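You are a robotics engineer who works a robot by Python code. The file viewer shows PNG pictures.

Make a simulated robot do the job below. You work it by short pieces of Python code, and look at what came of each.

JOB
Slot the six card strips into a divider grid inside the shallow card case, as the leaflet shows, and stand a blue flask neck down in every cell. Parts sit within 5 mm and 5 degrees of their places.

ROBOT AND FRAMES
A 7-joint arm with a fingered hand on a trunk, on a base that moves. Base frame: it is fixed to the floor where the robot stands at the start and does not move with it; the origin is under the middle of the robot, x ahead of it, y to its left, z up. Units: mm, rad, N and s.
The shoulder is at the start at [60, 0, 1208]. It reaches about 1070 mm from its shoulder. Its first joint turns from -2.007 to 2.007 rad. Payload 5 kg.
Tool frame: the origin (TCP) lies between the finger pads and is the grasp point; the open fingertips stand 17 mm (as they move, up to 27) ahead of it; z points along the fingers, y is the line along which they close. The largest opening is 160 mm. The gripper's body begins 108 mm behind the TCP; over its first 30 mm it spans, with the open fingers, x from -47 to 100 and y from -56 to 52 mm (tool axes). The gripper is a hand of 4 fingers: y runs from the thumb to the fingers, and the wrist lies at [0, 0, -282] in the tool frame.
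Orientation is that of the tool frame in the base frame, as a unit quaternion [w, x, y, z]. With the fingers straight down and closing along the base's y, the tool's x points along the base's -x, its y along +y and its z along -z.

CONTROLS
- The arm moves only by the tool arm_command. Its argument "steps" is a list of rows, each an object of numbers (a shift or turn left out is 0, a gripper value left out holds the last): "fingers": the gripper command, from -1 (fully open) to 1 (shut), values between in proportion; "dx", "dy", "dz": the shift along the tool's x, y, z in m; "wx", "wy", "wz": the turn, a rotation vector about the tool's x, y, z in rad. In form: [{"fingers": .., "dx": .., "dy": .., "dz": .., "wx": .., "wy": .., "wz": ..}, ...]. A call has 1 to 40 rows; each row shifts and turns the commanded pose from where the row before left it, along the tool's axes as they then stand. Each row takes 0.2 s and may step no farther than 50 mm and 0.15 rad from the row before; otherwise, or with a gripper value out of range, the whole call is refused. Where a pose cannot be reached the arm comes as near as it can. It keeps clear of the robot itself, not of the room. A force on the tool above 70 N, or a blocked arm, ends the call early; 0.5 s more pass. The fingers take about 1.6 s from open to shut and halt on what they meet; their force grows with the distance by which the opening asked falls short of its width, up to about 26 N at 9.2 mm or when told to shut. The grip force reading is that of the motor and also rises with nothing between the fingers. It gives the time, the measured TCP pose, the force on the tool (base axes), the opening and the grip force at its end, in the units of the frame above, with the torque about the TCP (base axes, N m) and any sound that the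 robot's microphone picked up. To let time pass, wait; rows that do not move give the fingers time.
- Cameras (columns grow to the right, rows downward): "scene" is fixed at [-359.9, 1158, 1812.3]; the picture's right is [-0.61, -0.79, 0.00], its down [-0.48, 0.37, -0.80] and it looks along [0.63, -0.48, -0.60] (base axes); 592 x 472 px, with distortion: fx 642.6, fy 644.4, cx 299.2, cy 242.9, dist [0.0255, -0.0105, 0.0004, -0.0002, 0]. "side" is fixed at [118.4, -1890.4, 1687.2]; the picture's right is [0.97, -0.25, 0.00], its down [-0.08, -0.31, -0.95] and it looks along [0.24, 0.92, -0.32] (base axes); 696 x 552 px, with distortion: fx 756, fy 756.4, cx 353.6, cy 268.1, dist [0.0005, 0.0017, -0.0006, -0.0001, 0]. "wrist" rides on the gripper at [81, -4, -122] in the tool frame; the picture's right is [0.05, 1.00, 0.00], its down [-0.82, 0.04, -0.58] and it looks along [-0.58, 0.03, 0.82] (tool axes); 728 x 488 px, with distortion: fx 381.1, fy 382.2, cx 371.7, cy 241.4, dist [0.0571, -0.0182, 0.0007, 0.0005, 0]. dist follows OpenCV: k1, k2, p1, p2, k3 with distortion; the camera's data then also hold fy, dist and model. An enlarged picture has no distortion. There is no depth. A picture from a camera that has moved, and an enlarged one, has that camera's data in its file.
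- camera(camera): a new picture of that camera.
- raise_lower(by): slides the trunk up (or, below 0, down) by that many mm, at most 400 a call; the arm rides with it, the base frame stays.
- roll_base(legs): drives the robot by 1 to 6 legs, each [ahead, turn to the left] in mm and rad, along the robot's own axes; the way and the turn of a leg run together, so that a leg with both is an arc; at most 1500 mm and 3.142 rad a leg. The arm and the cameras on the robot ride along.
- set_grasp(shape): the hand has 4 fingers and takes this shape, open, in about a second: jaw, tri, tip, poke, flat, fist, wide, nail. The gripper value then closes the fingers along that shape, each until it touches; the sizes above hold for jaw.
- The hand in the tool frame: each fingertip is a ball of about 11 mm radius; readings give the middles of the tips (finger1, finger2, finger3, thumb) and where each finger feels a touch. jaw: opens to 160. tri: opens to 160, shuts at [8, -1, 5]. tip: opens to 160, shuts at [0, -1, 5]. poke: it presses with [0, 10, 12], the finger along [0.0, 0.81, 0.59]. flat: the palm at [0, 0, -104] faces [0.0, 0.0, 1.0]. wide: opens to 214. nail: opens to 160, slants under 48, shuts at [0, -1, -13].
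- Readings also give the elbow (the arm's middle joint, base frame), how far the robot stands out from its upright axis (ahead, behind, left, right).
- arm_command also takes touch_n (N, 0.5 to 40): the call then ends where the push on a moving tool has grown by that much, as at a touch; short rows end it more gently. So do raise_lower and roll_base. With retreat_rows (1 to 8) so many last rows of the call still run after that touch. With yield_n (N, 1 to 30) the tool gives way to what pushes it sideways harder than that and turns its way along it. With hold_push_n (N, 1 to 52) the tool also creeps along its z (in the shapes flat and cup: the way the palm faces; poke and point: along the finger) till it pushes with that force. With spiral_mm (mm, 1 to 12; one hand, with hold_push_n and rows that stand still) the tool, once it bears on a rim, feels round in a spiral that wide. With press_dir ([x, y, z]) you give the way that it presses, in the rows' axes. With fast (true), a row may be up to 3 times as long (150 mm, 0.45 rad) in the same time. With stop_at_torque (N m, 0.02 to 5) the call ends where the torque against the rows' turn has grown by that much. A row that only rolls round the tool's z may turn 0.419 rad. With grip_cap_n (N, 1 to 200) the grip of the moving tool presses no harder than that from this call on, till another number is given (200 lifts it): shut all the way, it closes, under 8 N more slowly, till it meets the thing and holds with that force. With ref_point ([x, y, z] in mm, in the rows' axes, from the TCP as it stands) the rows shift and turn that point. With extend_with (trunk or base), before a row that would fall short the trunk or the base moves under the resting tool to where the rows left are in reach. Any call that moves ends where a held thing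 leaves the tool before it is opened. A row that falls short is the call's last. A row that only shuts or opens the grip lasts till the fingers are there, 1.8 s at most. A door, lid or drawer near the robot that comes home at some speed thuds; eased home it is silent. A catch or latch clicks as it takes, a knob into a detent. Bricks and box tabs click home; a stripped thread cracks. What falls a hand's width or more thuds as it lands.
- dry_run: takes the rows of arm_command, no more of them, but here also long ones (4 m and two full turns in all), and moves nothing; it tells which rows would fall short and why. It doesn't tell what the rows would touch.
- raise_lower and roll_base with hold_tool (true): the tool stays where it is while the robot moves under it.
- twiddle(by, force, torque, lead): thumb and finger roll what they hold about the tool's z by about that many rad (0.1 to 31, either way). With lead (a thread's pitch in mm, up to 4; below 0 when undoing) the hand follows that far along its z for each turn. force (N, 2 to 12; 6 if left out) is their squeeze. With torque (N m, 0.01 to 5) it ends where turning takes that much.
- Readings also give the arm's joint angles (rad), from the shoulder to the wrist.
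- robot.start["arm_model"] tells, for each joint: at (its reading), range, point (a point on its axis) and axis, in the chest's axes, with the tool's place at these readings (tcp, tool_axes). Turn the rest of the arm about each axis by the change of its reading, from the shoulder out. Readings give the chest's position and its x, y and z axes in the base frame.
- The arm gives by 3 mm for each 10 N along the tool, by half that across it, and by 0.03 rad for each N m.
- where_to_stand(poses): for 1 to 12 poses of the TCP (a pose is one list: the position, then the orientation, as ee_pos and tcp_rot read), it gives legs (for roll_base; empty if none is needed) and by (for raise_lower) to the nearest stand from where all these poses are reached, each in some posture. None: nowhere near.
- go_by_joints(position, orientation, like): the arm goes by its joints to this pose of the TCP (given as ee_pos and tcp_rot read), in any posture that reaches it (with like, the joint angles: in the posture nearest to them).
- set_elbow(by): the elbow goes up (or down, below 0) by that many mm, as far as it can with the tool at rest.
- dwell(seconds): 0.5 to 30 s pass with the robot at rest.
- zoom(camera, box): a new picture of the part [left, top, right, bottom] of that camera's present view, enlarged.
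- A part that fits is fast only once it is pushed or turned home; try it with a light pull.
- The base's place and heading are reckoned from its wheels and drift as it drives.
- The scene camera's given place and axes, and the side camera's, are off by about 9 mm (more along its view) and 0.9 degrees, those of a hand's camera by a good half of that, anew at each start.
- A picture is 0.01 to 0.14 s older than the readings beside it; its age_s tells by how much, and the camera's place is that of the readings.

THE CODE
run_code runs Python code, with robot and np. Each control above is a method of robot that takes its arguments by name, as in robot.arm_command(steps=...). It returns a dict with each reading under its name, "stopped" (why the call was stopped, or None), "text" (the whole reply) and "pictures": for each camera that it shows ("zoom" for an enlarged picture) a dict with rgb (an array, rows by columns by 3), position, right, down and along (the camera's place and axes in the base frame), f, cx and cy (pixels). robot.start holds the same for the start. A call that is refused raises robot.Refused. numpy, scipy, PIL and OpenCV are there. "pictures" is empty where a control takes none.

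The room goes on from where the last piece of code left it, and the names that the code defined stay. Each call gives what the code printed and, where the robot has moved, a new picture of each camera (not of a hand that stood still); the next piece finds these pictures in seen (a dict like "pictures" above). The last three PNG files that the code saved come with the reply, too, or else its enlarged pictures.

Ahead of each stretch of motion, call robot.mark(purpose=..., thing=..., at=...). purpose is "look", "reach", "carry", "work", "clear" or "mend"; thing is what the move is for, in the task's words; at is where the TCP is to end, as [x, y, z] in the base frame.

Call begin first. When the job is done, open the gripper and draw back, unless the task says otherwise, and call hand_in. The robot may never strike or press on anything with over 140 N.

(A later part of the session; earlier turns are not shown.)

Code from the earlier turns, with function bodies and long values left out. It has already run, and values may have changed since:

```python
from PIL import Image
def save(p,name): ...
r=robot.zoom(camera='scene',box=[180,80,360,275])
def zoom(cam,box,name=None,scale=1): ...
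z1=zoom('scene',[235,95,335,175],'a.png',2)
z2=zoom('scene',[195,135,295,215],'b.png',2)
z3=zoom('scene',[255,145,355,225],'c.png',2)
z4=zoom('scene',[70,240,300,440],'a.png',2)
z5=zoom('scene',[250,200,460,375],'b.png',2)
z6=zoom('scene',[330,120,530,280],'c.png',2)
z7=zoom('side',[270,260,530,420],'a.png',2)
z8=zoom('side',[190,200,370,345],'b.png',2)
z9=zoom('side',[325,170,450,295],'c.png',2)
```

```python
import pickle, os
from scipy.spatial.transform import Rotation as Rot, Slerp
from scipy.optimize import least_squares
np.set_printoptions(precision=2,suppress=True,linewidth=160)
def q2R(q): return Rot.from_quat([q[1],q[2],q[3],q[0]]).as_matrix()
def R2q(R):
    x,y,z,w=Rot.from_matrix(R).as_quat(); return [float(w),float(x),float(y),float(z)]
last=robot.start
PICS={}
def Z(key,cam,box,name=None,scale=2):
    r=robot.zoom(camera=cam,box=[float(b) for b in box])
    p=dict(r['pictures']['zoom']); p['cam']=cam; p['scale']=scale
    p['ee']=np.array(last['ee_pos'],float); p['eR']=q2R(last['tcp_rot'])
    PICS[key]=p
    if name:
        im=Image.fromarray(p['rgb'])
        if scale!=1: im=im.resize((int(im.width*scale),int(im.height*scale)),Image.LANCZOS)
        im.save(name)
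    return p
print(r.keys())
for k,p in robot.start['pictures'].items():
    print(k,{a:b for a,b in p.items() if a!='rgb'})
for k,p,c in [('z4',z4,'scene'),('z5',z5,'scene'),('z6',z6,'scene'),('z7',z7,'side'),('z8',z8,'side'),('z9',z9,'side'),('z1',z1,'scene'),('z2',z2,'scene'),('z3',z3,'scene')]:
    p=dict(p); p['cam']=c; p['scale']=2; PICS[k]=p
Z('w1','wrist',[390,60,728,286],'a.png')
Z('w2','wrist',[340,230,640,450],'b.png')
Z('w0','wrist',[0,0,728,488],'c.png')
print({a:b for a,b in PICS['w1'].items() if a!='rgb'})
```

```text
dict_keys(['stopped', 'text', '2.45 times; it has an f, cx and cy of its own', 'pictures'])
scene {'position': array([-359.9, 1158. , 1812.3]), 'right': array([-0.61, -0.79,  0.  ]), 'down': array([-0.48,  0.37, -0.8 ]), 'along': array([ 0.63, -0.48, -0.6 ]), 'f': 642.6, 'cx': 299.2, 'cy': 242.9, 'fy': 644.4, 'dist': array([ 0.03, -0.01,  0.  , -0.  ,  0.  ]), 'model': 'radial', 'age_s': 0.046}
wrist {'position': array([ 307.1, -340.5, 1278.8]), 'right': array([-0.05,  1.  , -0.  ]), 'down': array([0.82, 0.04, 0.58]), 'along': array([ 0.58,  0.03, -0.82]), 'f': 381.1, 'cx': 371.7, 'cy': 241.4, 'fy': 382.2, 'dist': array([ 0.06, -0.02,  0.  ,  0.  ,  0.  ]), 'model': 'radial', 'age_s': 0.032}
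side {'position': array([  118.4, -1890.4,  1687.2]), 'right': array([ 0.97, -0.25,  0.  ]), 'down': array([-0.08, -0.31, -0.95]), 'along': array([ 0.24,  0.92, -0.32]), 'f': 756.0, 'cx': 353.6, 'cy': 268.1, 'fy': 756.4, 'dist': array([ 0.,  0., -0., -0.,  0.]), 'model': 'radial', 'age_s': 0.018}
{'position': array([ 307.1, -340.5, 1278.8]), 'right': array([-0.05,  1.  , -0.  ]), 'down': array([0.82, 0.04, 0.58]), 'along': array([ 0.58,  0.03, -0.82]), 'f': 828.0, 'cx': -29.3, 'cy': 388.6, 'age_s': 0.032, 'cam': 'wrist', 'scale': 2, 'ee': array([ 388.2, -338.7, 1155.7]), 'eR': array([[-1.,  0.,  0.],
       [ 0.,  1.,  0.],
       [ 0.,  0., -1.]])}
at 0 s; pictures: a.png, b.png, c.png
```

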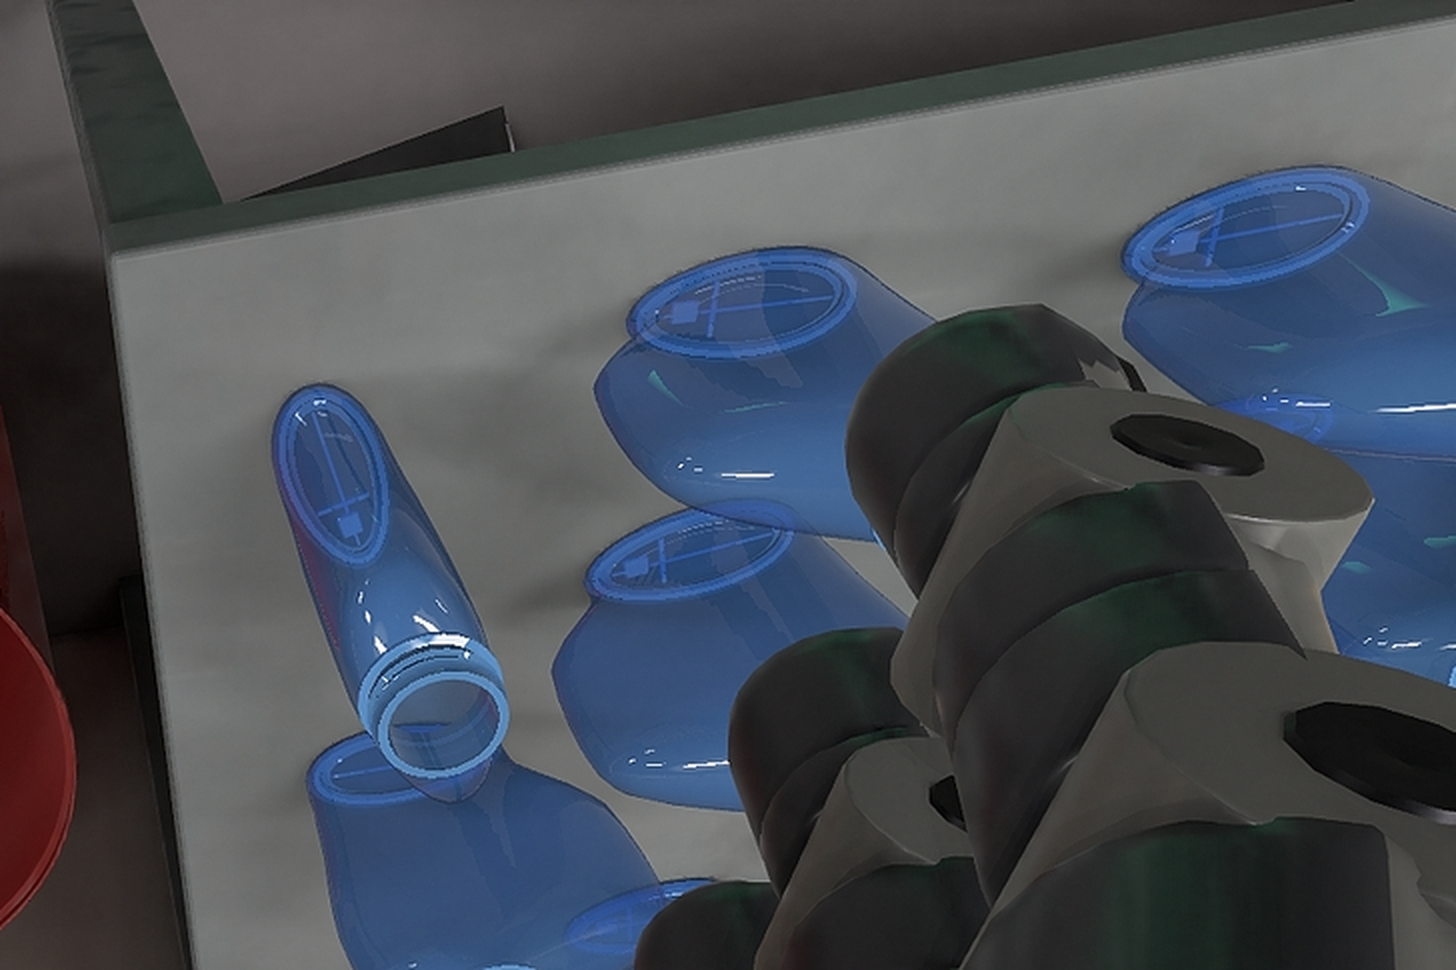

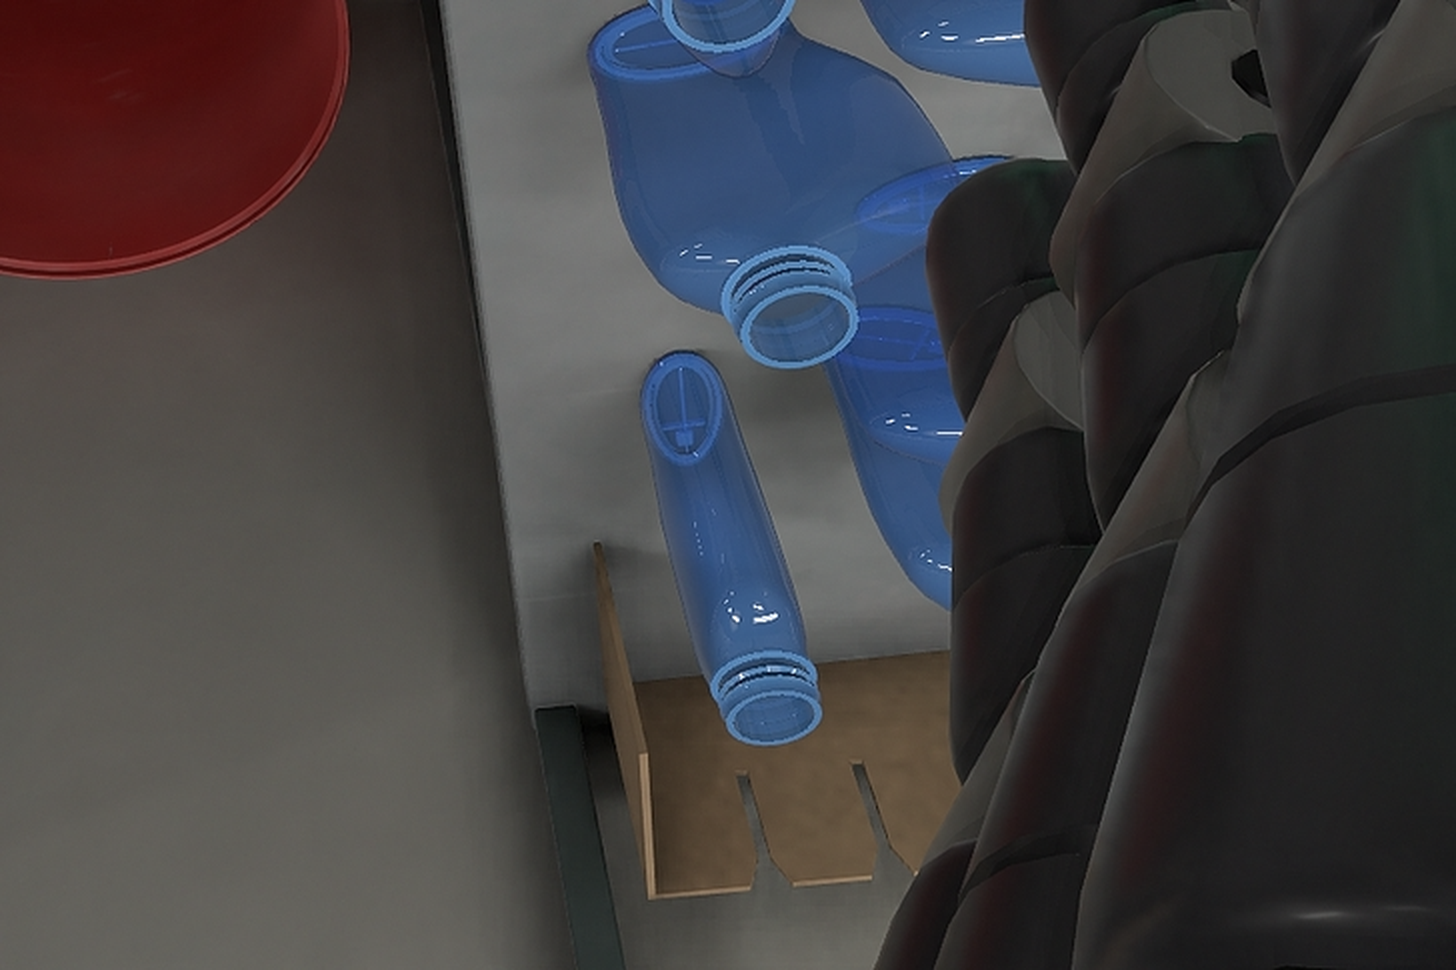

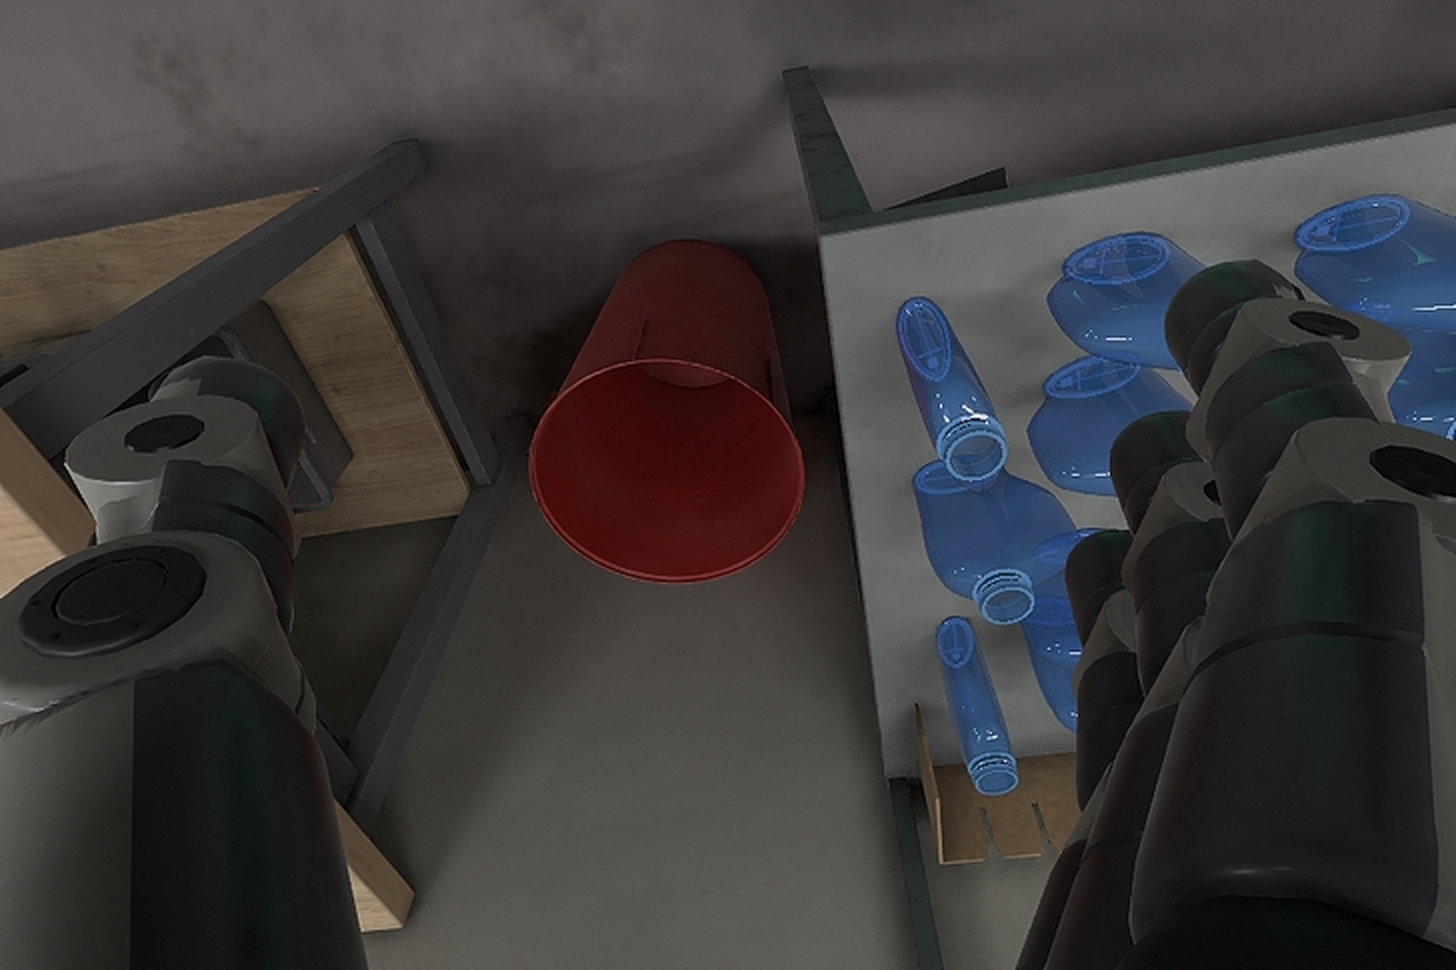

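```python
CE={'scene':np.zeros(6),'side':np.zeros(6),'wrist':np.zeros(6)}  # errors in camera axes: rotvec, shift
def camRt(p,ce=None):
    ce=(CE if ce is None else ce)[p['cam']]
    R=np.array([p['right'],p['down'],p['along']],float).T
    U,_,Vt=np.linalg.svd(R); R=U@Vt
    return R@Rot.from_rotvec(ce[:3]).as_matrix(), np.array(p['position'],float)+R@ce[3:]
def proj(key,X,ce=None):
    p=PICS[key]; R,t=camRt(p,ce)
    c=(np.asarray(X,float)-t)@R
    s=p['scale']
    return np.stack([(p['f']*c[...,0]/c[...,2]+p['cx']+0.5)*s-0.5,(p['f']*c[...,1]/c[...,2]+p['cy']+0.5)*s-0.5],-1)
def ray(key,u,v,ce=None):
    p=PICS[key]; R,t=camRt(p,ce); s=p['scale']
    d=R@np.array([((u+0.5)/s-0.5-p['cx'])/p['f'],((v+0.5)/s-0.5-p['cy'])/p['f'],1.0])
    return t,d/np.linalg.norm(d)
def onz(key,u,v,z):
    t,d=ray(key,u,v); return t+d*(z-t[2])/d[2]
def onplane(key,u,v,p0,n):
    t,d=ray(key,u,v); return t+d*np.dot(np.array(p0)-t,n)/np.dot(d,n)
def tri(obs):
    A=np.zeros((3,3));b=np.zeros(3)
    for k,u,v in obs:
        t,d=ray(k,u,v); M=np.eye(3)-np.outer(d,d); A+=M; b+=M@t
    return np.linalg.solve(A,b)
OBS={
'Fa':[('z6',419,138),('z7',950,380),('w2',773,716)],
'Fb':[('z6',375,215),('z7',819,337)],
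'Fc':[('z6',489,268),('z7',686,352)],
'Fd':[('z6',208,393),('z7',586,240)],
'Fe':[('z6',373,410),('z7',510,276)],
'Ff':[('z6',491,485),('z7',368,286)],
'Fg':[('z6',642,526),('z7',262,312)],
'Fh':[('z6',803,571),('z7',148,340)],
'Fi':[('z6',954,436),('z7',254,430)],
'Fj':[('z6',793,371),('z7',413,406)],
'Fk':[('z6',751,249),('z7',624,444),('w2',797,326)],
'Fl':[('z6',995,305),('z7',432,502),('w1',442,724)],
'Fm':[('z5',453,705),('z8',415,376)],
'Fn':[('z4',1056,632),('z8',311,296)],
'Fo':[('z4',923,770),('z8',247,255)],
'cBL':[('z5',124,446),('z8',983,469)],
'cFL':[('z5',638,705),('z8',442,561)],
'cFR':[('z5',1058,294),('z8',741,810)],
'tFR':[('z6',1157,563),('z7',338,866),('w1',113,256)],
'uR_c1':[('z6',149,83),('z7',1293,412),('w2',650,898)],
'uR_e1':[('z6',318,136),('z7',1123,449),('w2',643,754)],
'uL_c1':[('z4',641,766),('z8',448,283)],
'uL_e1':[('z4',470,623),('z8',659,259)],
'uL_c2':[('z4',1090,430),('z8',597,422)],
's4_l':[('z4',103,414),('z8',1026,184)],
's1_r':[('z4',840,164),('z8',1061,380)],
}
for k,o in OBS.items():
    X=tri(o); print(k,X,[ (proj(a,X)-[u,v]).round(0).tolist() for a,u,v in o])
```

```text
Fa [ 824.3  -115.21  920.34] [[-17.0, -54.0], [-20.0, 36.0], [11.0, -22.0]]
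Fb [777.01 -36.56 918.66] [[-22.0, -45.0], [-29.0, 36.0]]
Fc [704.   -39.73 920.16] [[-23.0, -42.0], [-29.0, 33.0]]
Fd [702.51 138.7  919.9 ] [[-24.0, -45.0], [-27.0, 31.0]]
Fe [645.87  92.23 920.91] [[-25.0, -44.0], [-28.0, 30.0]]
Ff [568.42  97.32 922.03] [[-25.0, -42.0], [-27.0, 28.0]]
Fg [505.02  72.3  923.31] [[-26.0, -40.0], [-28.0, 26.0]]
Fh [439.42  47.05 924.36] [[-27.0, -38.0], [-28.0, 24.0]]
Fi [468.41 -85.35 923.71] [[-25.0, -35.0], [-29.0, 26.0]]
Fj [550.65 -75.43 922.36] [[-25.0, -39.0], [-30.0, 29.0]]
Fk [ 641.33 -152.85  921.45] [[-19.0, -46.0], [-21.0, 34.0], [13.0, -16.0]]
Fl [ 533.23 -197.44  921.97] [[-20.0, -40.0], [-24.0, 33.0], [14.0, -7.0]]
Fm [343.33 561.41 925.86] [[-36.0, -52.0], [-40.0, 32.0]]
Fn [310.51 700.72 926.03] [[-34.0, -49.0], [-39.0, 30.0]]
Fo [287.19 778.49 926.05] [[-36.0, -53.0], [-39.0, 29.0]]
cBL [593.91 531.5  867.33] [[-30.0, -52.0], [-39.0, 40.0]]
cFL [341.82 469.07 870.56] [[-35.0, -47.0], [-41.0, 31.0]]
cFR [419.99 148.99 868.84] [[-29.0, -39.0], [-44.0, 35.0]]
tFR [ 465.7  -276.29  780.49] [[-17.0, -36.0], [-31.0, 35.0], [18.0, 6.0]]
uR_c1 [1017.48 -109.86  878.33] [[-15.0, -59.0], [-20.0, 41.0], [12.0, -22.0]]
uR_e1 [ 912.07 -134.17  879.71] [[-16.0, -55.0], [-20.0, 39.0], [12.0, -19.0]]
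uL_c1 [387.6  844.4  883.65] [[-36.0, -57.0], [-40.0, 34.0]]
uL_e1 [495.62 861.21 881.72] [[-34.0, -57.0], [-39.0, 37.0]]
uL_c2 [427.12 598.89 883.96] [[-32.0, -49.0], [-42.0, 36.0]]
s4_l [699.97 931.54 884.98] [[-31.0, -58.0], [-35.0, 42.0]]
s1_r [642.2  586.43 887.65] [[-27.0, -49.0], [-39.0, 43.0]]
at 0 s; pictures: none, as the robot has not moved
```

```python
Z('h1','side',[250,165,366,300],'a.png')
Z('h2','side',[180,380,460,552],'b.png')
Z('h3','scene',[380,200,592,420],'c.png')
ee=np.array(last['ee_pos']);eR=q2R(last['tcp_rot'])
for t in last['fingertips']: print(proj('h1',ee+eR@np.array(t)),proj('w0',ee+eR@np.array(t)))
```

```text
[447.28 793.91] [1244.17  319.29]
[550.97 788.22] [1178.86  455.7 ]
[653.73 783.04] [1127.29  563.95]
[671.86 991.82] [249.09 422.24]
at 0 s; pictures: a.png, b.png, c.png
```

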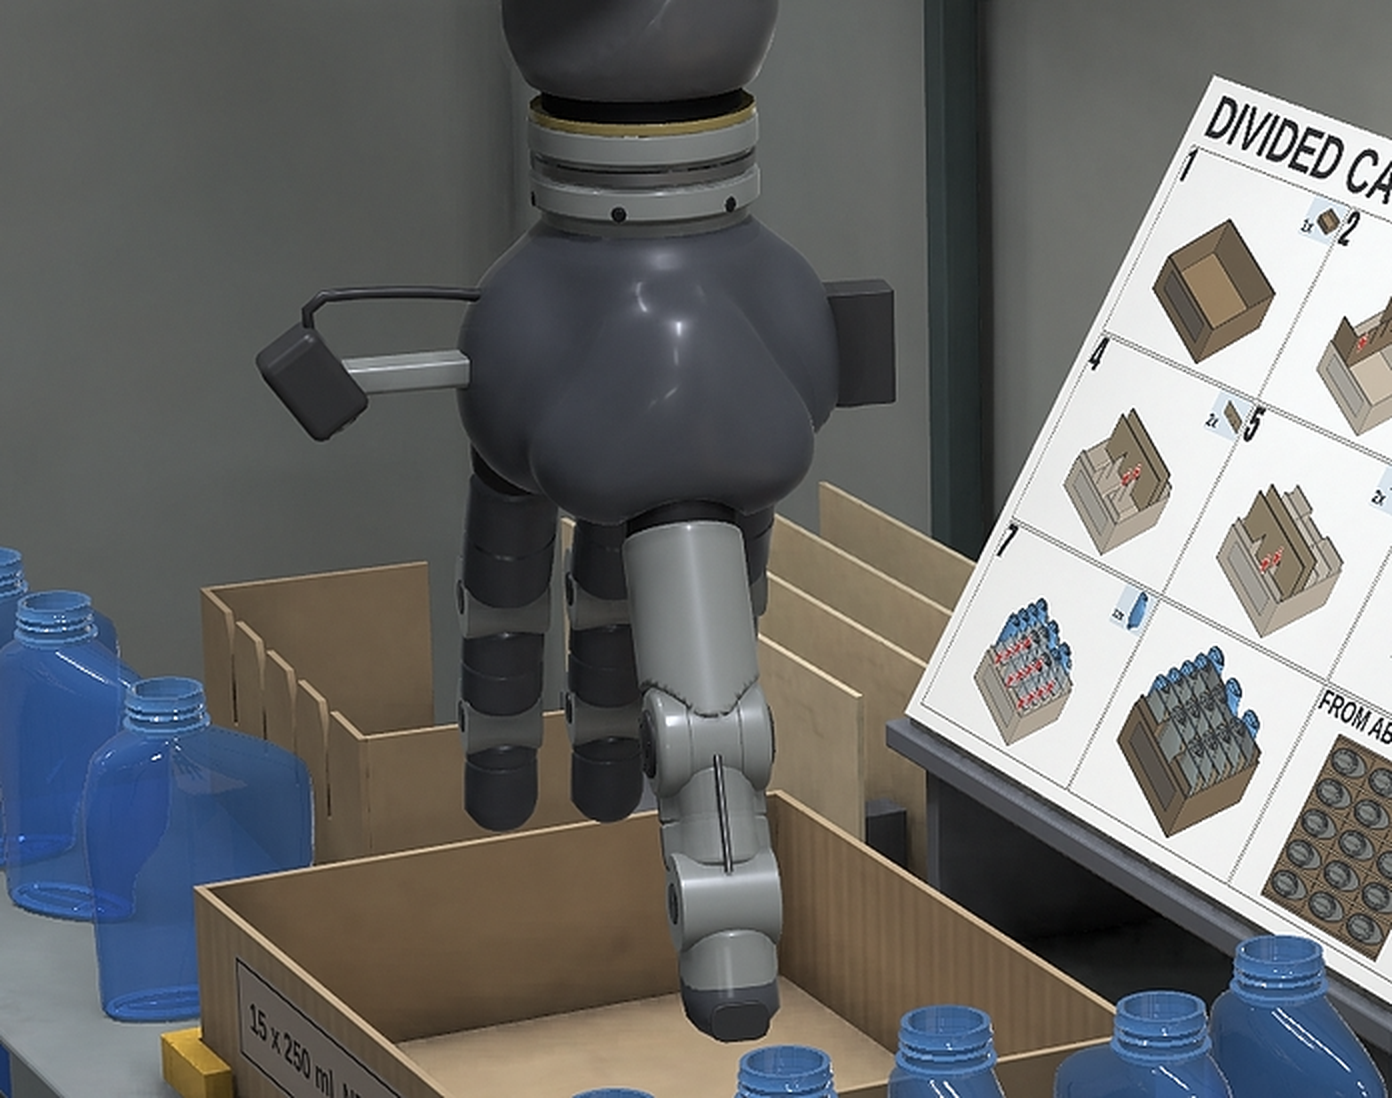

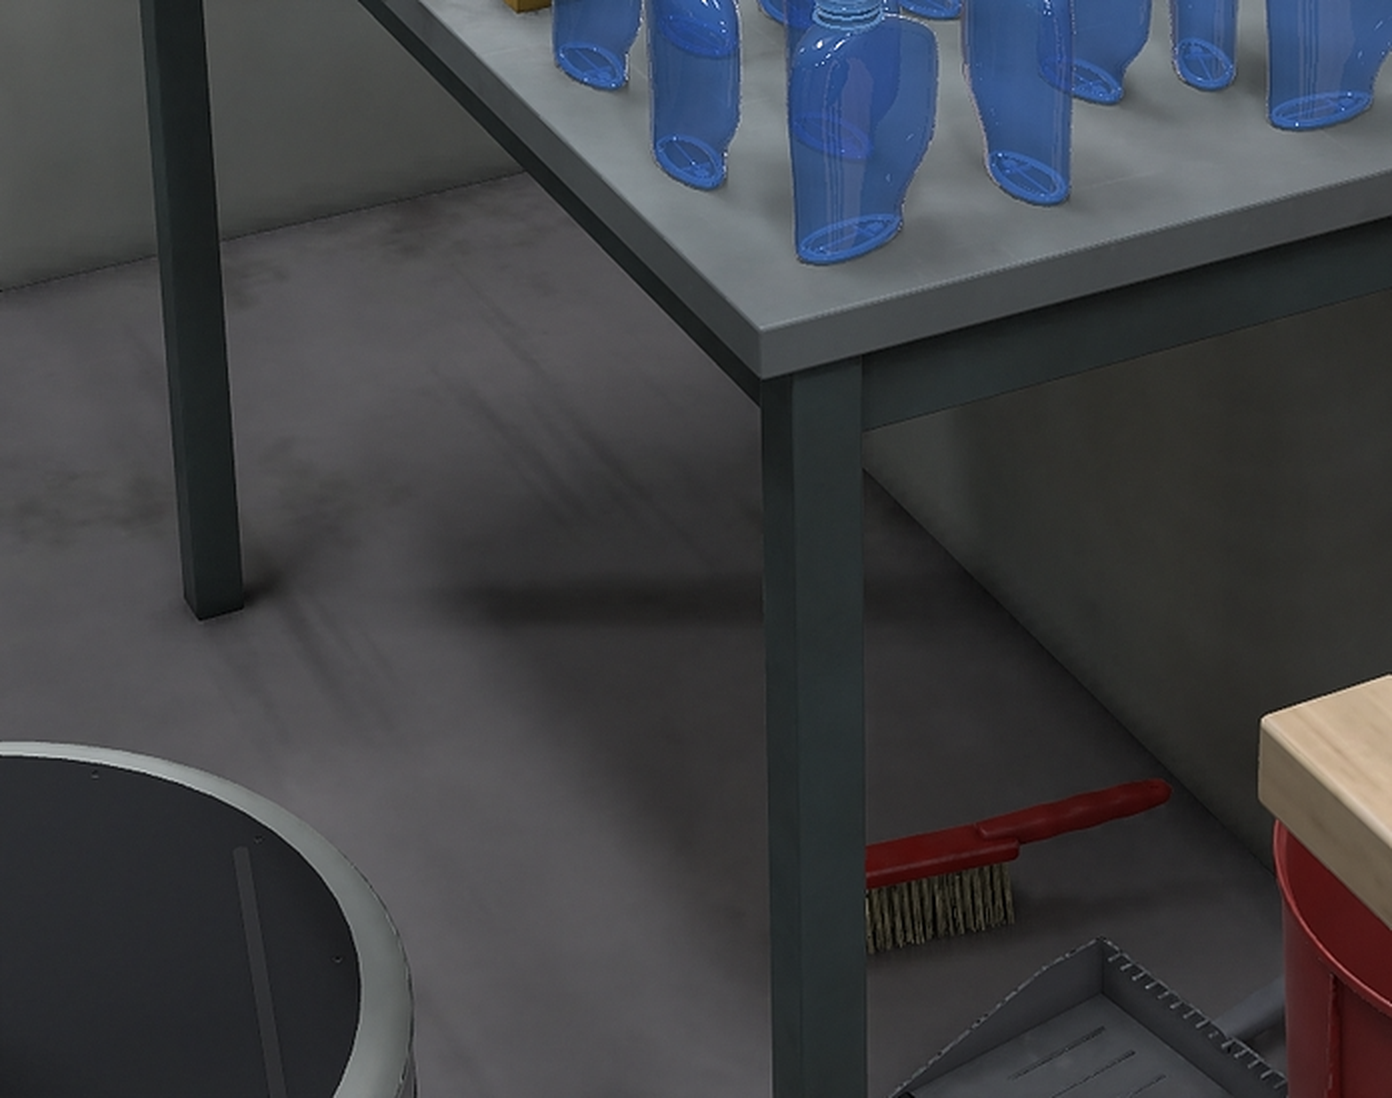

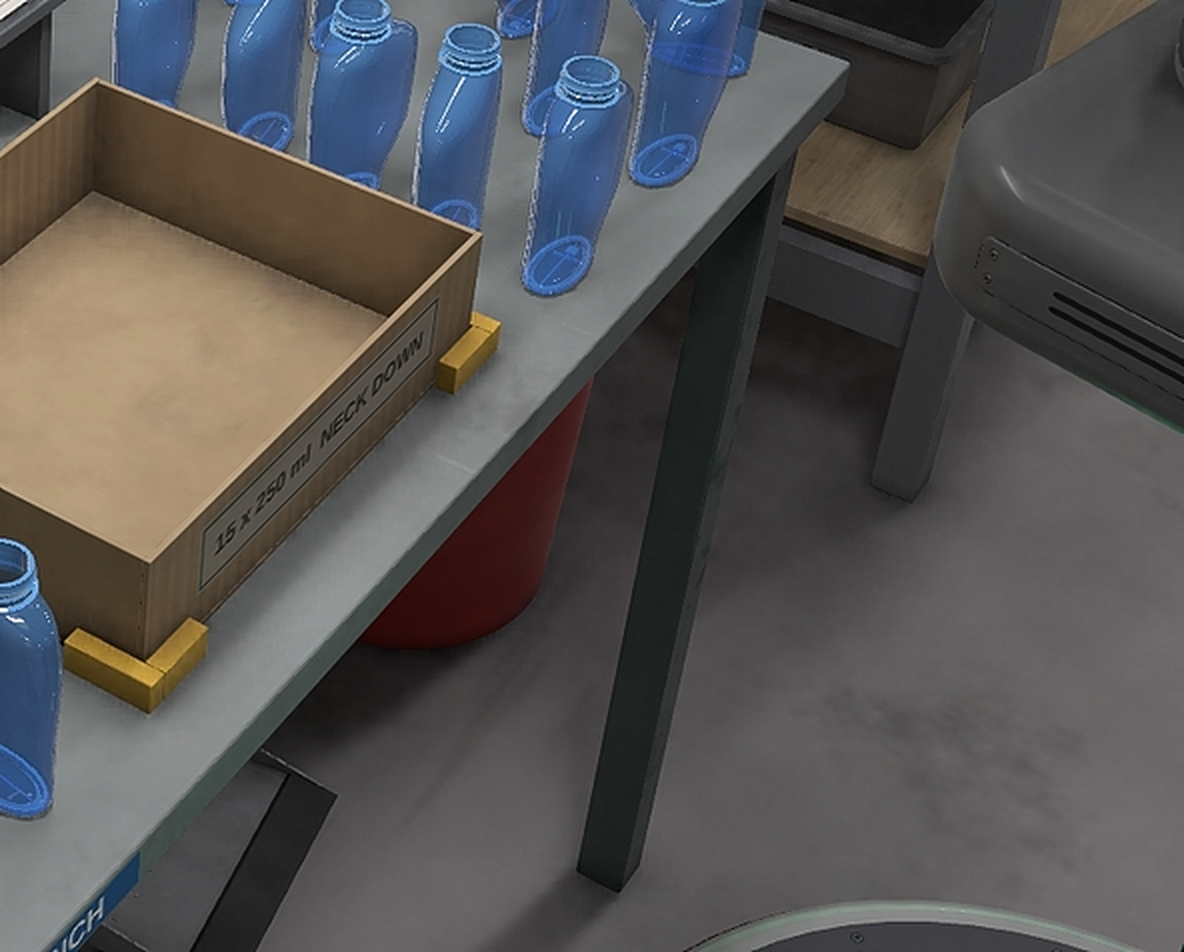

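```python
ee0=ee.copy(); eR0=eR.copy()
KNOWN=[('h1',500,796,ee0+eR0@np.array([29.5,90.1,6.3])),('h1',606,787,ee0+eR0@np.array([0,89.8,6.9])),('h1',731,994,ee0+eR0@np.array([0.2,-92.3,4.3]))]
OBS['leg']=[('h3',620,892),('w0',807,66)]
OBS['leg2']=[('h3',911,503),('w0',416,139)]
OBS['lfTR']=[('z9',1154,255),('z1',835,-25)]
del OBS['lfTR']
OBS['lfBR']=[('z9',768,1052),('z3',1098,549)]
OBS['lfBL']=[('z9',222,728),('z4',872,127)]
OBS['lfI']=[('z9',1099,333),('z1',843,59)]
OBS['lfJ']=[('z9',533,115),('z2',0,280)]
GROUPS={'ftop':['F'+c for c in 'abcdefghijklmno'],'ctop':['cBL','cFL','cFR'],'utop':['uR_c1','uR_e1','uL_c1','uL_e1','uL_c2'],'stop':['s4_l','s1_r']}
FIXZ={'leg':0,'leg2':0}
SIG={}
def BA(verbose=True,extra=None):
    names=list(OBS); gn=list(GROUPS)
    X0=np.array([tri(OBS[n]) for n in names])
    x0=np.r_[CE['scene'],CE['side'],CE['wrist'],X0.ravel()]
    def f(x,rep=False):
        ce={'scene':x[:6],'side':x[6:12],'wrist':x[12:18]}
        X=dict(zip(names,x[18:].reshape(-1,3)))
        r=[]
        for c,(sr,st) in {'scene':(0.012,8),'side':(0.012,8),'wrist':(0.007,4)}.items():
            r+=list(ce[c][:3]/sr)+list(ce[c][3:]/st)
        for n in names:
            for k,u,v in OBS[n]:
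                e=proj(k,X[n],ce)-[u,v]; r+=list(e/SIG.get(k,2.0))
                if rep and np.abs(e).max()>3: print('  res',n,k,e)
        for k,u,v,P in KNOWN:
            e=proj(k,P,ce)-[u,v]; r+=list(e/3.0)
            if rep: print('  known',k,e)
        for g in gn:
            zs=np.array([X[n][2] for n in GROUPS[g] if n in X]); r+=list((zs-zs.mean())/0.3)
        for n,z in FIXZ.items(): r.append((X[n][2]-z)/1.0)
        if extra: r+=list(extra(ce,X))
        return np.array(r)
    s=least_squares(f,x0,x_scale=np.r_[np.tile([.01,.01,.01,5,5,5],3),np.ones(len(x0)-18)*5],loss='soft_l1',f_scale=2)
    x=s.x; CE['scene'],CE['side'],CE['wrist']=x[:6].copy(),x[6:12].copy(),x[12:18].copy()
    if verbose:
        f(x,True)
        for c in CE: print(c,np.degrees(CE[c][:3]),CE[c][3:])
    return dict(zip(names,x[18:].reshape(-1,3)))
PT=BA()
for n in PT: print(n,PT[n])
```

```text
known h1 [ 2.48 -1.18]
  known h1 [-0.17  1.5 ]
  known h1 [-2.39 -1.  ]
scene [1.38 0.21 1.11] [-5.61 -1.82 -2.33]
side [-0.2  -0.42  0.32] [-2.51 -5.26 -2.39]
wrist [-0.5  -0.   -0.28] [ 1.5  -1.6  -0.06]
Fa [ 811.32 -124.66  941.61]
Fb [768.03 -50.49 941.62]
Fc [695.92 -53.44 941.68]
Fd [694.94 126.35 941.64]
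Fe [638.72  79.82 941.64]
Ff [562.08  85.37 941.64]
Fg [499.24  60.36 941.68]
Fh [434.08  35.15 941.69]
Fi [462.42 -98.65 941.71]
Fj [543.94 -88.88 941.68]
Fk [ 630.82 -162.65  941.65]
Fl [ 524.46 -206.6   941.69]
Fm [339.36 553.6  941.7 ]
Fn [306.95 693.36 941.72]
Fo [283.83 771.26 941.71]
cBL [588.37 520.97 886.81]
cFL [338.31 460.6  886.73]
cFR [415.36 137.96 886.64]
tFR [ 460.13 -283.34  801.13]
uR_c1 [1002.57 -118.94  901.64]
uR_e1 [ 898.56 -143.01  901.71]
uL_c1 [383.41 835.62 901.6 ]
uL_e1 [490.24 851.13 901.57]
uL_c2 [422.77 590.13 901.61]
s4_l [692.13 918.53 907.85]
s1_r [635.94 575.62 907.93]
leg [ 471.4  -242.5     0.28]
leg2 [ 603.8  -831.06   -0.07]
lfBR [748.18 139.09 906.6 ]
lfBL [649.75 547.18 906.72]
lfI [ 875.45  179.65 1139.54]
lfJ [ 782.81  569.2  1139.62]
at 0 s; pictures: none, as the robot has not moved
```

```python
Z('u1','scene',[150,345,260,440],'a.png')
Z('u2','scene',[215,298,315,385],'b.png')
Z('u3','scene',[75,305,185,400],'c.png')
```

```text
at 0 s; pictures: a.png, b.png, c.png
```

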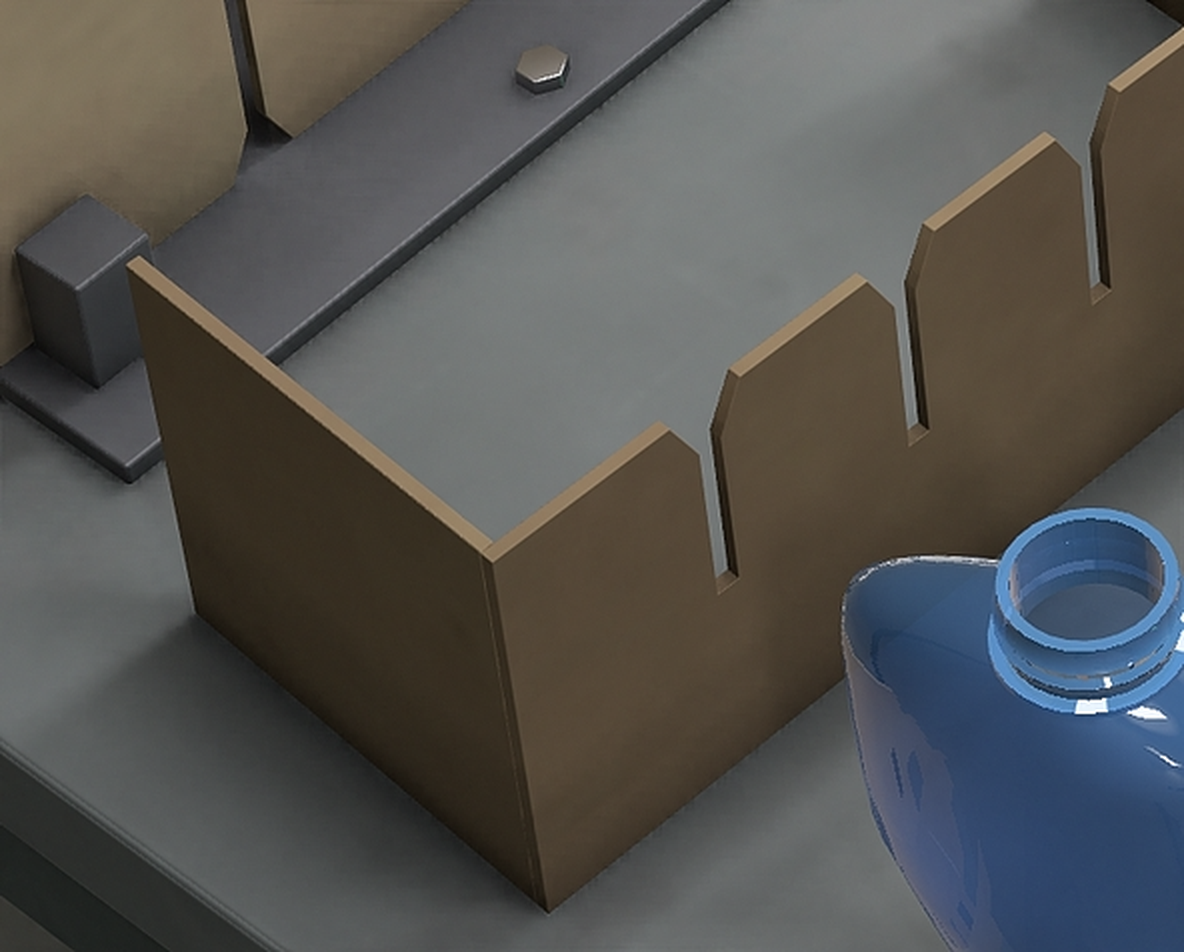

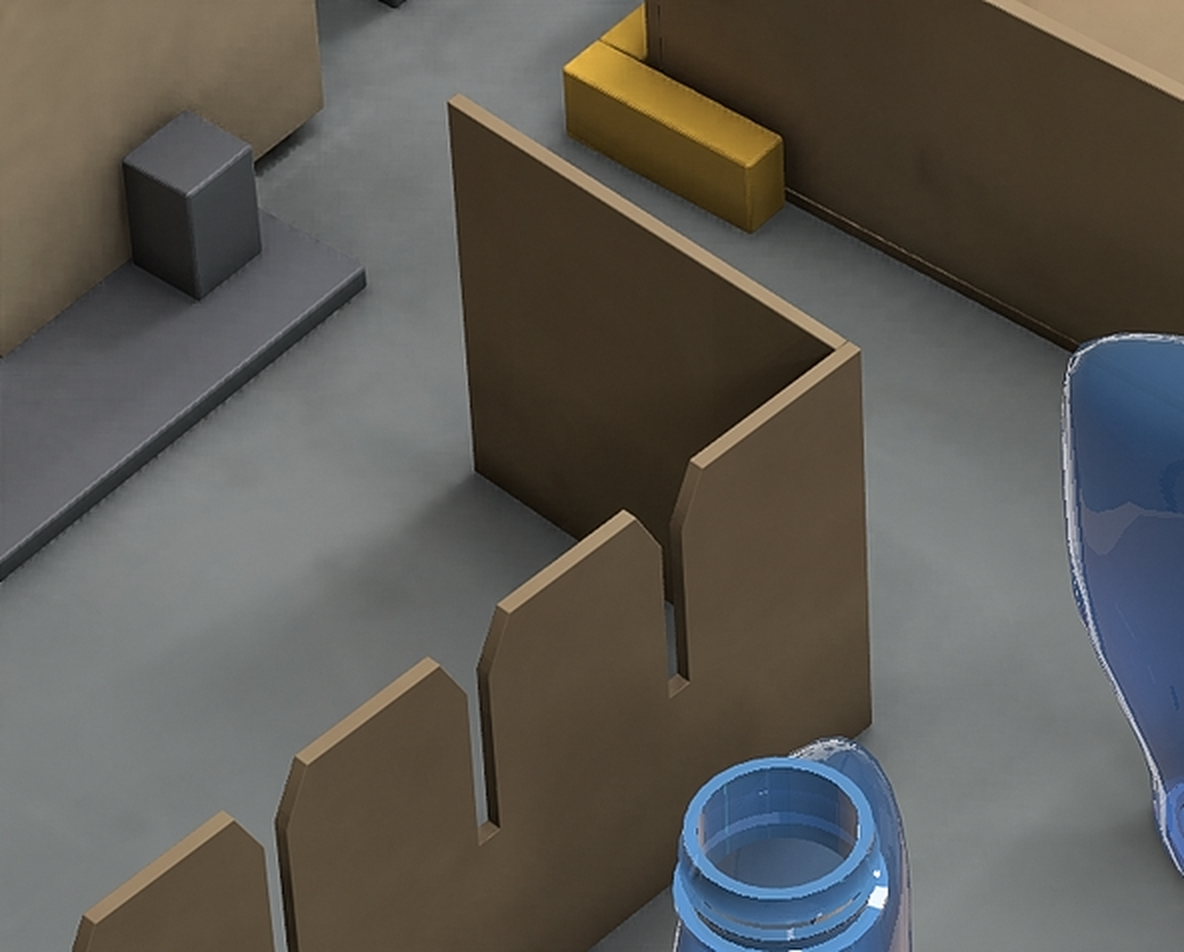

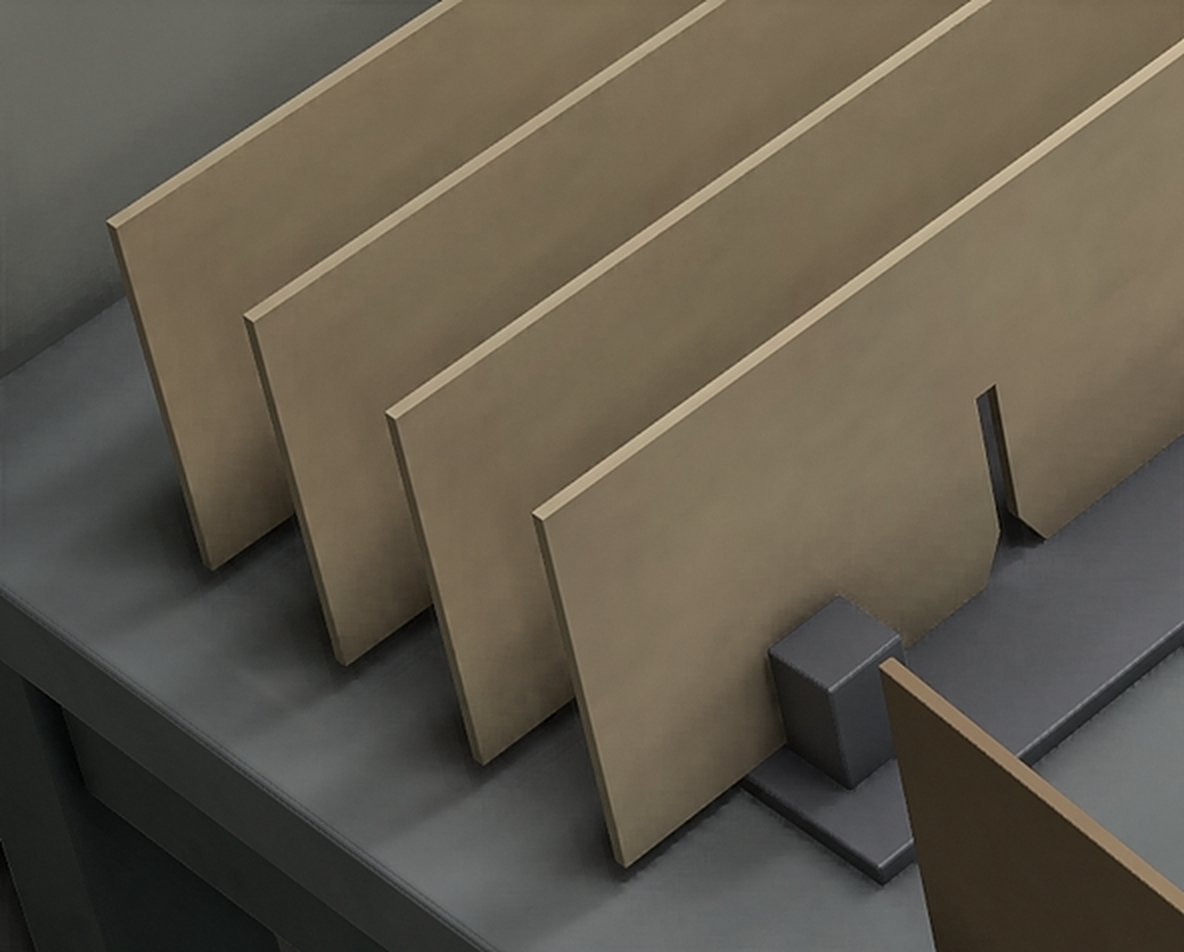

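```python
Z('k1','scene',[255,265,380,365],'a.png')
Z('k2','scene',[335,205,455,300],'b.png')
Z('k3','scene',[165,240,265,320],'c.png')
zt=901.6
A=onz('u1',493,563,zt); B=onz('u2',862,350,zt)
d=(B-A)/np.linalg.norm(B-A); n=np.array([-d[1],d[0],0])
print('web outer',A,B,np.linalg.norm(B-A),np.degrees(np.arctan2(d[1],d[0])))
def loc(P): return np.array([(P-A)@d,(P-A)@n,P[2]])
for k,u,v in [('u1',126,265),('u1',139,256),('u1',482,553),('u1',494,544),('u2',447,102),('u2',459,93),('u2',835,348),('u1',670,432),('u1',659,422),('u1',739,379),('u1',867,283),('u1',933,234),('u1',1055,141),('u1',1120,94),('u2',635,518),('u2',701,470)]:
    print(k,u,v,loc(onz(k,u,v,zt)))
print('face')
for k,u,v in [('u1',548,913),('u2',871,722),('u1',700,456),('u1',722,438),('u1',718,594),('u1',738,578),('u1',909,447),('u1',929,431),('u1',1093,304),('u1',1111,290),('u2',481,845),('u2',500,829),('u2',670,697),('u2',689,682)]:
    print(k,u,v,loc(onplane(k,u,v,A,n)))
```

```text
web outer [382.56 836.34 901.6 ] [421.61 589.89 901.6 ] 249.53097171765518 -80.99515333470879
u1 126 265 [ -0.14 108.   901.6 ]
u1 139 256 [  2.94 108.01 901.6 ]
u1 482 553 [  0.16   3.28 901.6 ]
u1 494 544 [  2.96   3.28 901.6 ]
u2 447 102 [246.07 108.08 901.6 ]
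u2 459 93 [249.47 108.24 901.6 ]
u2 835 348 [246.55   4.12 901.6 ]
u1 670 432 [ 41.89  -0.32 901.6 ]
u1 659 422 [ 42.12   3.02 901.6 ]
u1 739 379 [ 59.01  -0.1  901.6 ]
u1 867 283 [ 91.17  -0.1  901.6 ]
u1 933 234 [108.07  -0.2  901.6 ]
u1 1055 141 [140.47   0.08 901.6 ]
u1 1120 94 [157.68  -0.26 901.6 ]
u2 635 518 [190.01   0.41 901.6 ]
u2 701 470 [206.83   0.14 901.6 ]
face
u1 548 913 [ -0.3  -0.  802.7]
u2 871 722 [248.91   0.   803.27]
u1 700 456 [ 48.08   0.   889.62]
u1 722 438 [ 53.56  -0.   889.96]
u1 718 594 [ 48.06  -0.   851.09]
u1 738 578 [ 53.12  -0.   851.22]
u1 909 447 [ 97.2   -0.   850.85]
u1 929 431 [102.5   -0.   850.99]
u1 1093 304 [146.84  -0.   850.99]
u1 1111 290 [151.82  -0.   851.  ]
u2 481 845 [146.96  -0.   850.76]
u2 500 829 [151.8   -0.   851.08]
u2 670 697 [195.91  -0.   851.18]
u2 689 682 [200.95   0.   851.25]
at 0 s; pictures: a.png, b.png, c.png
```

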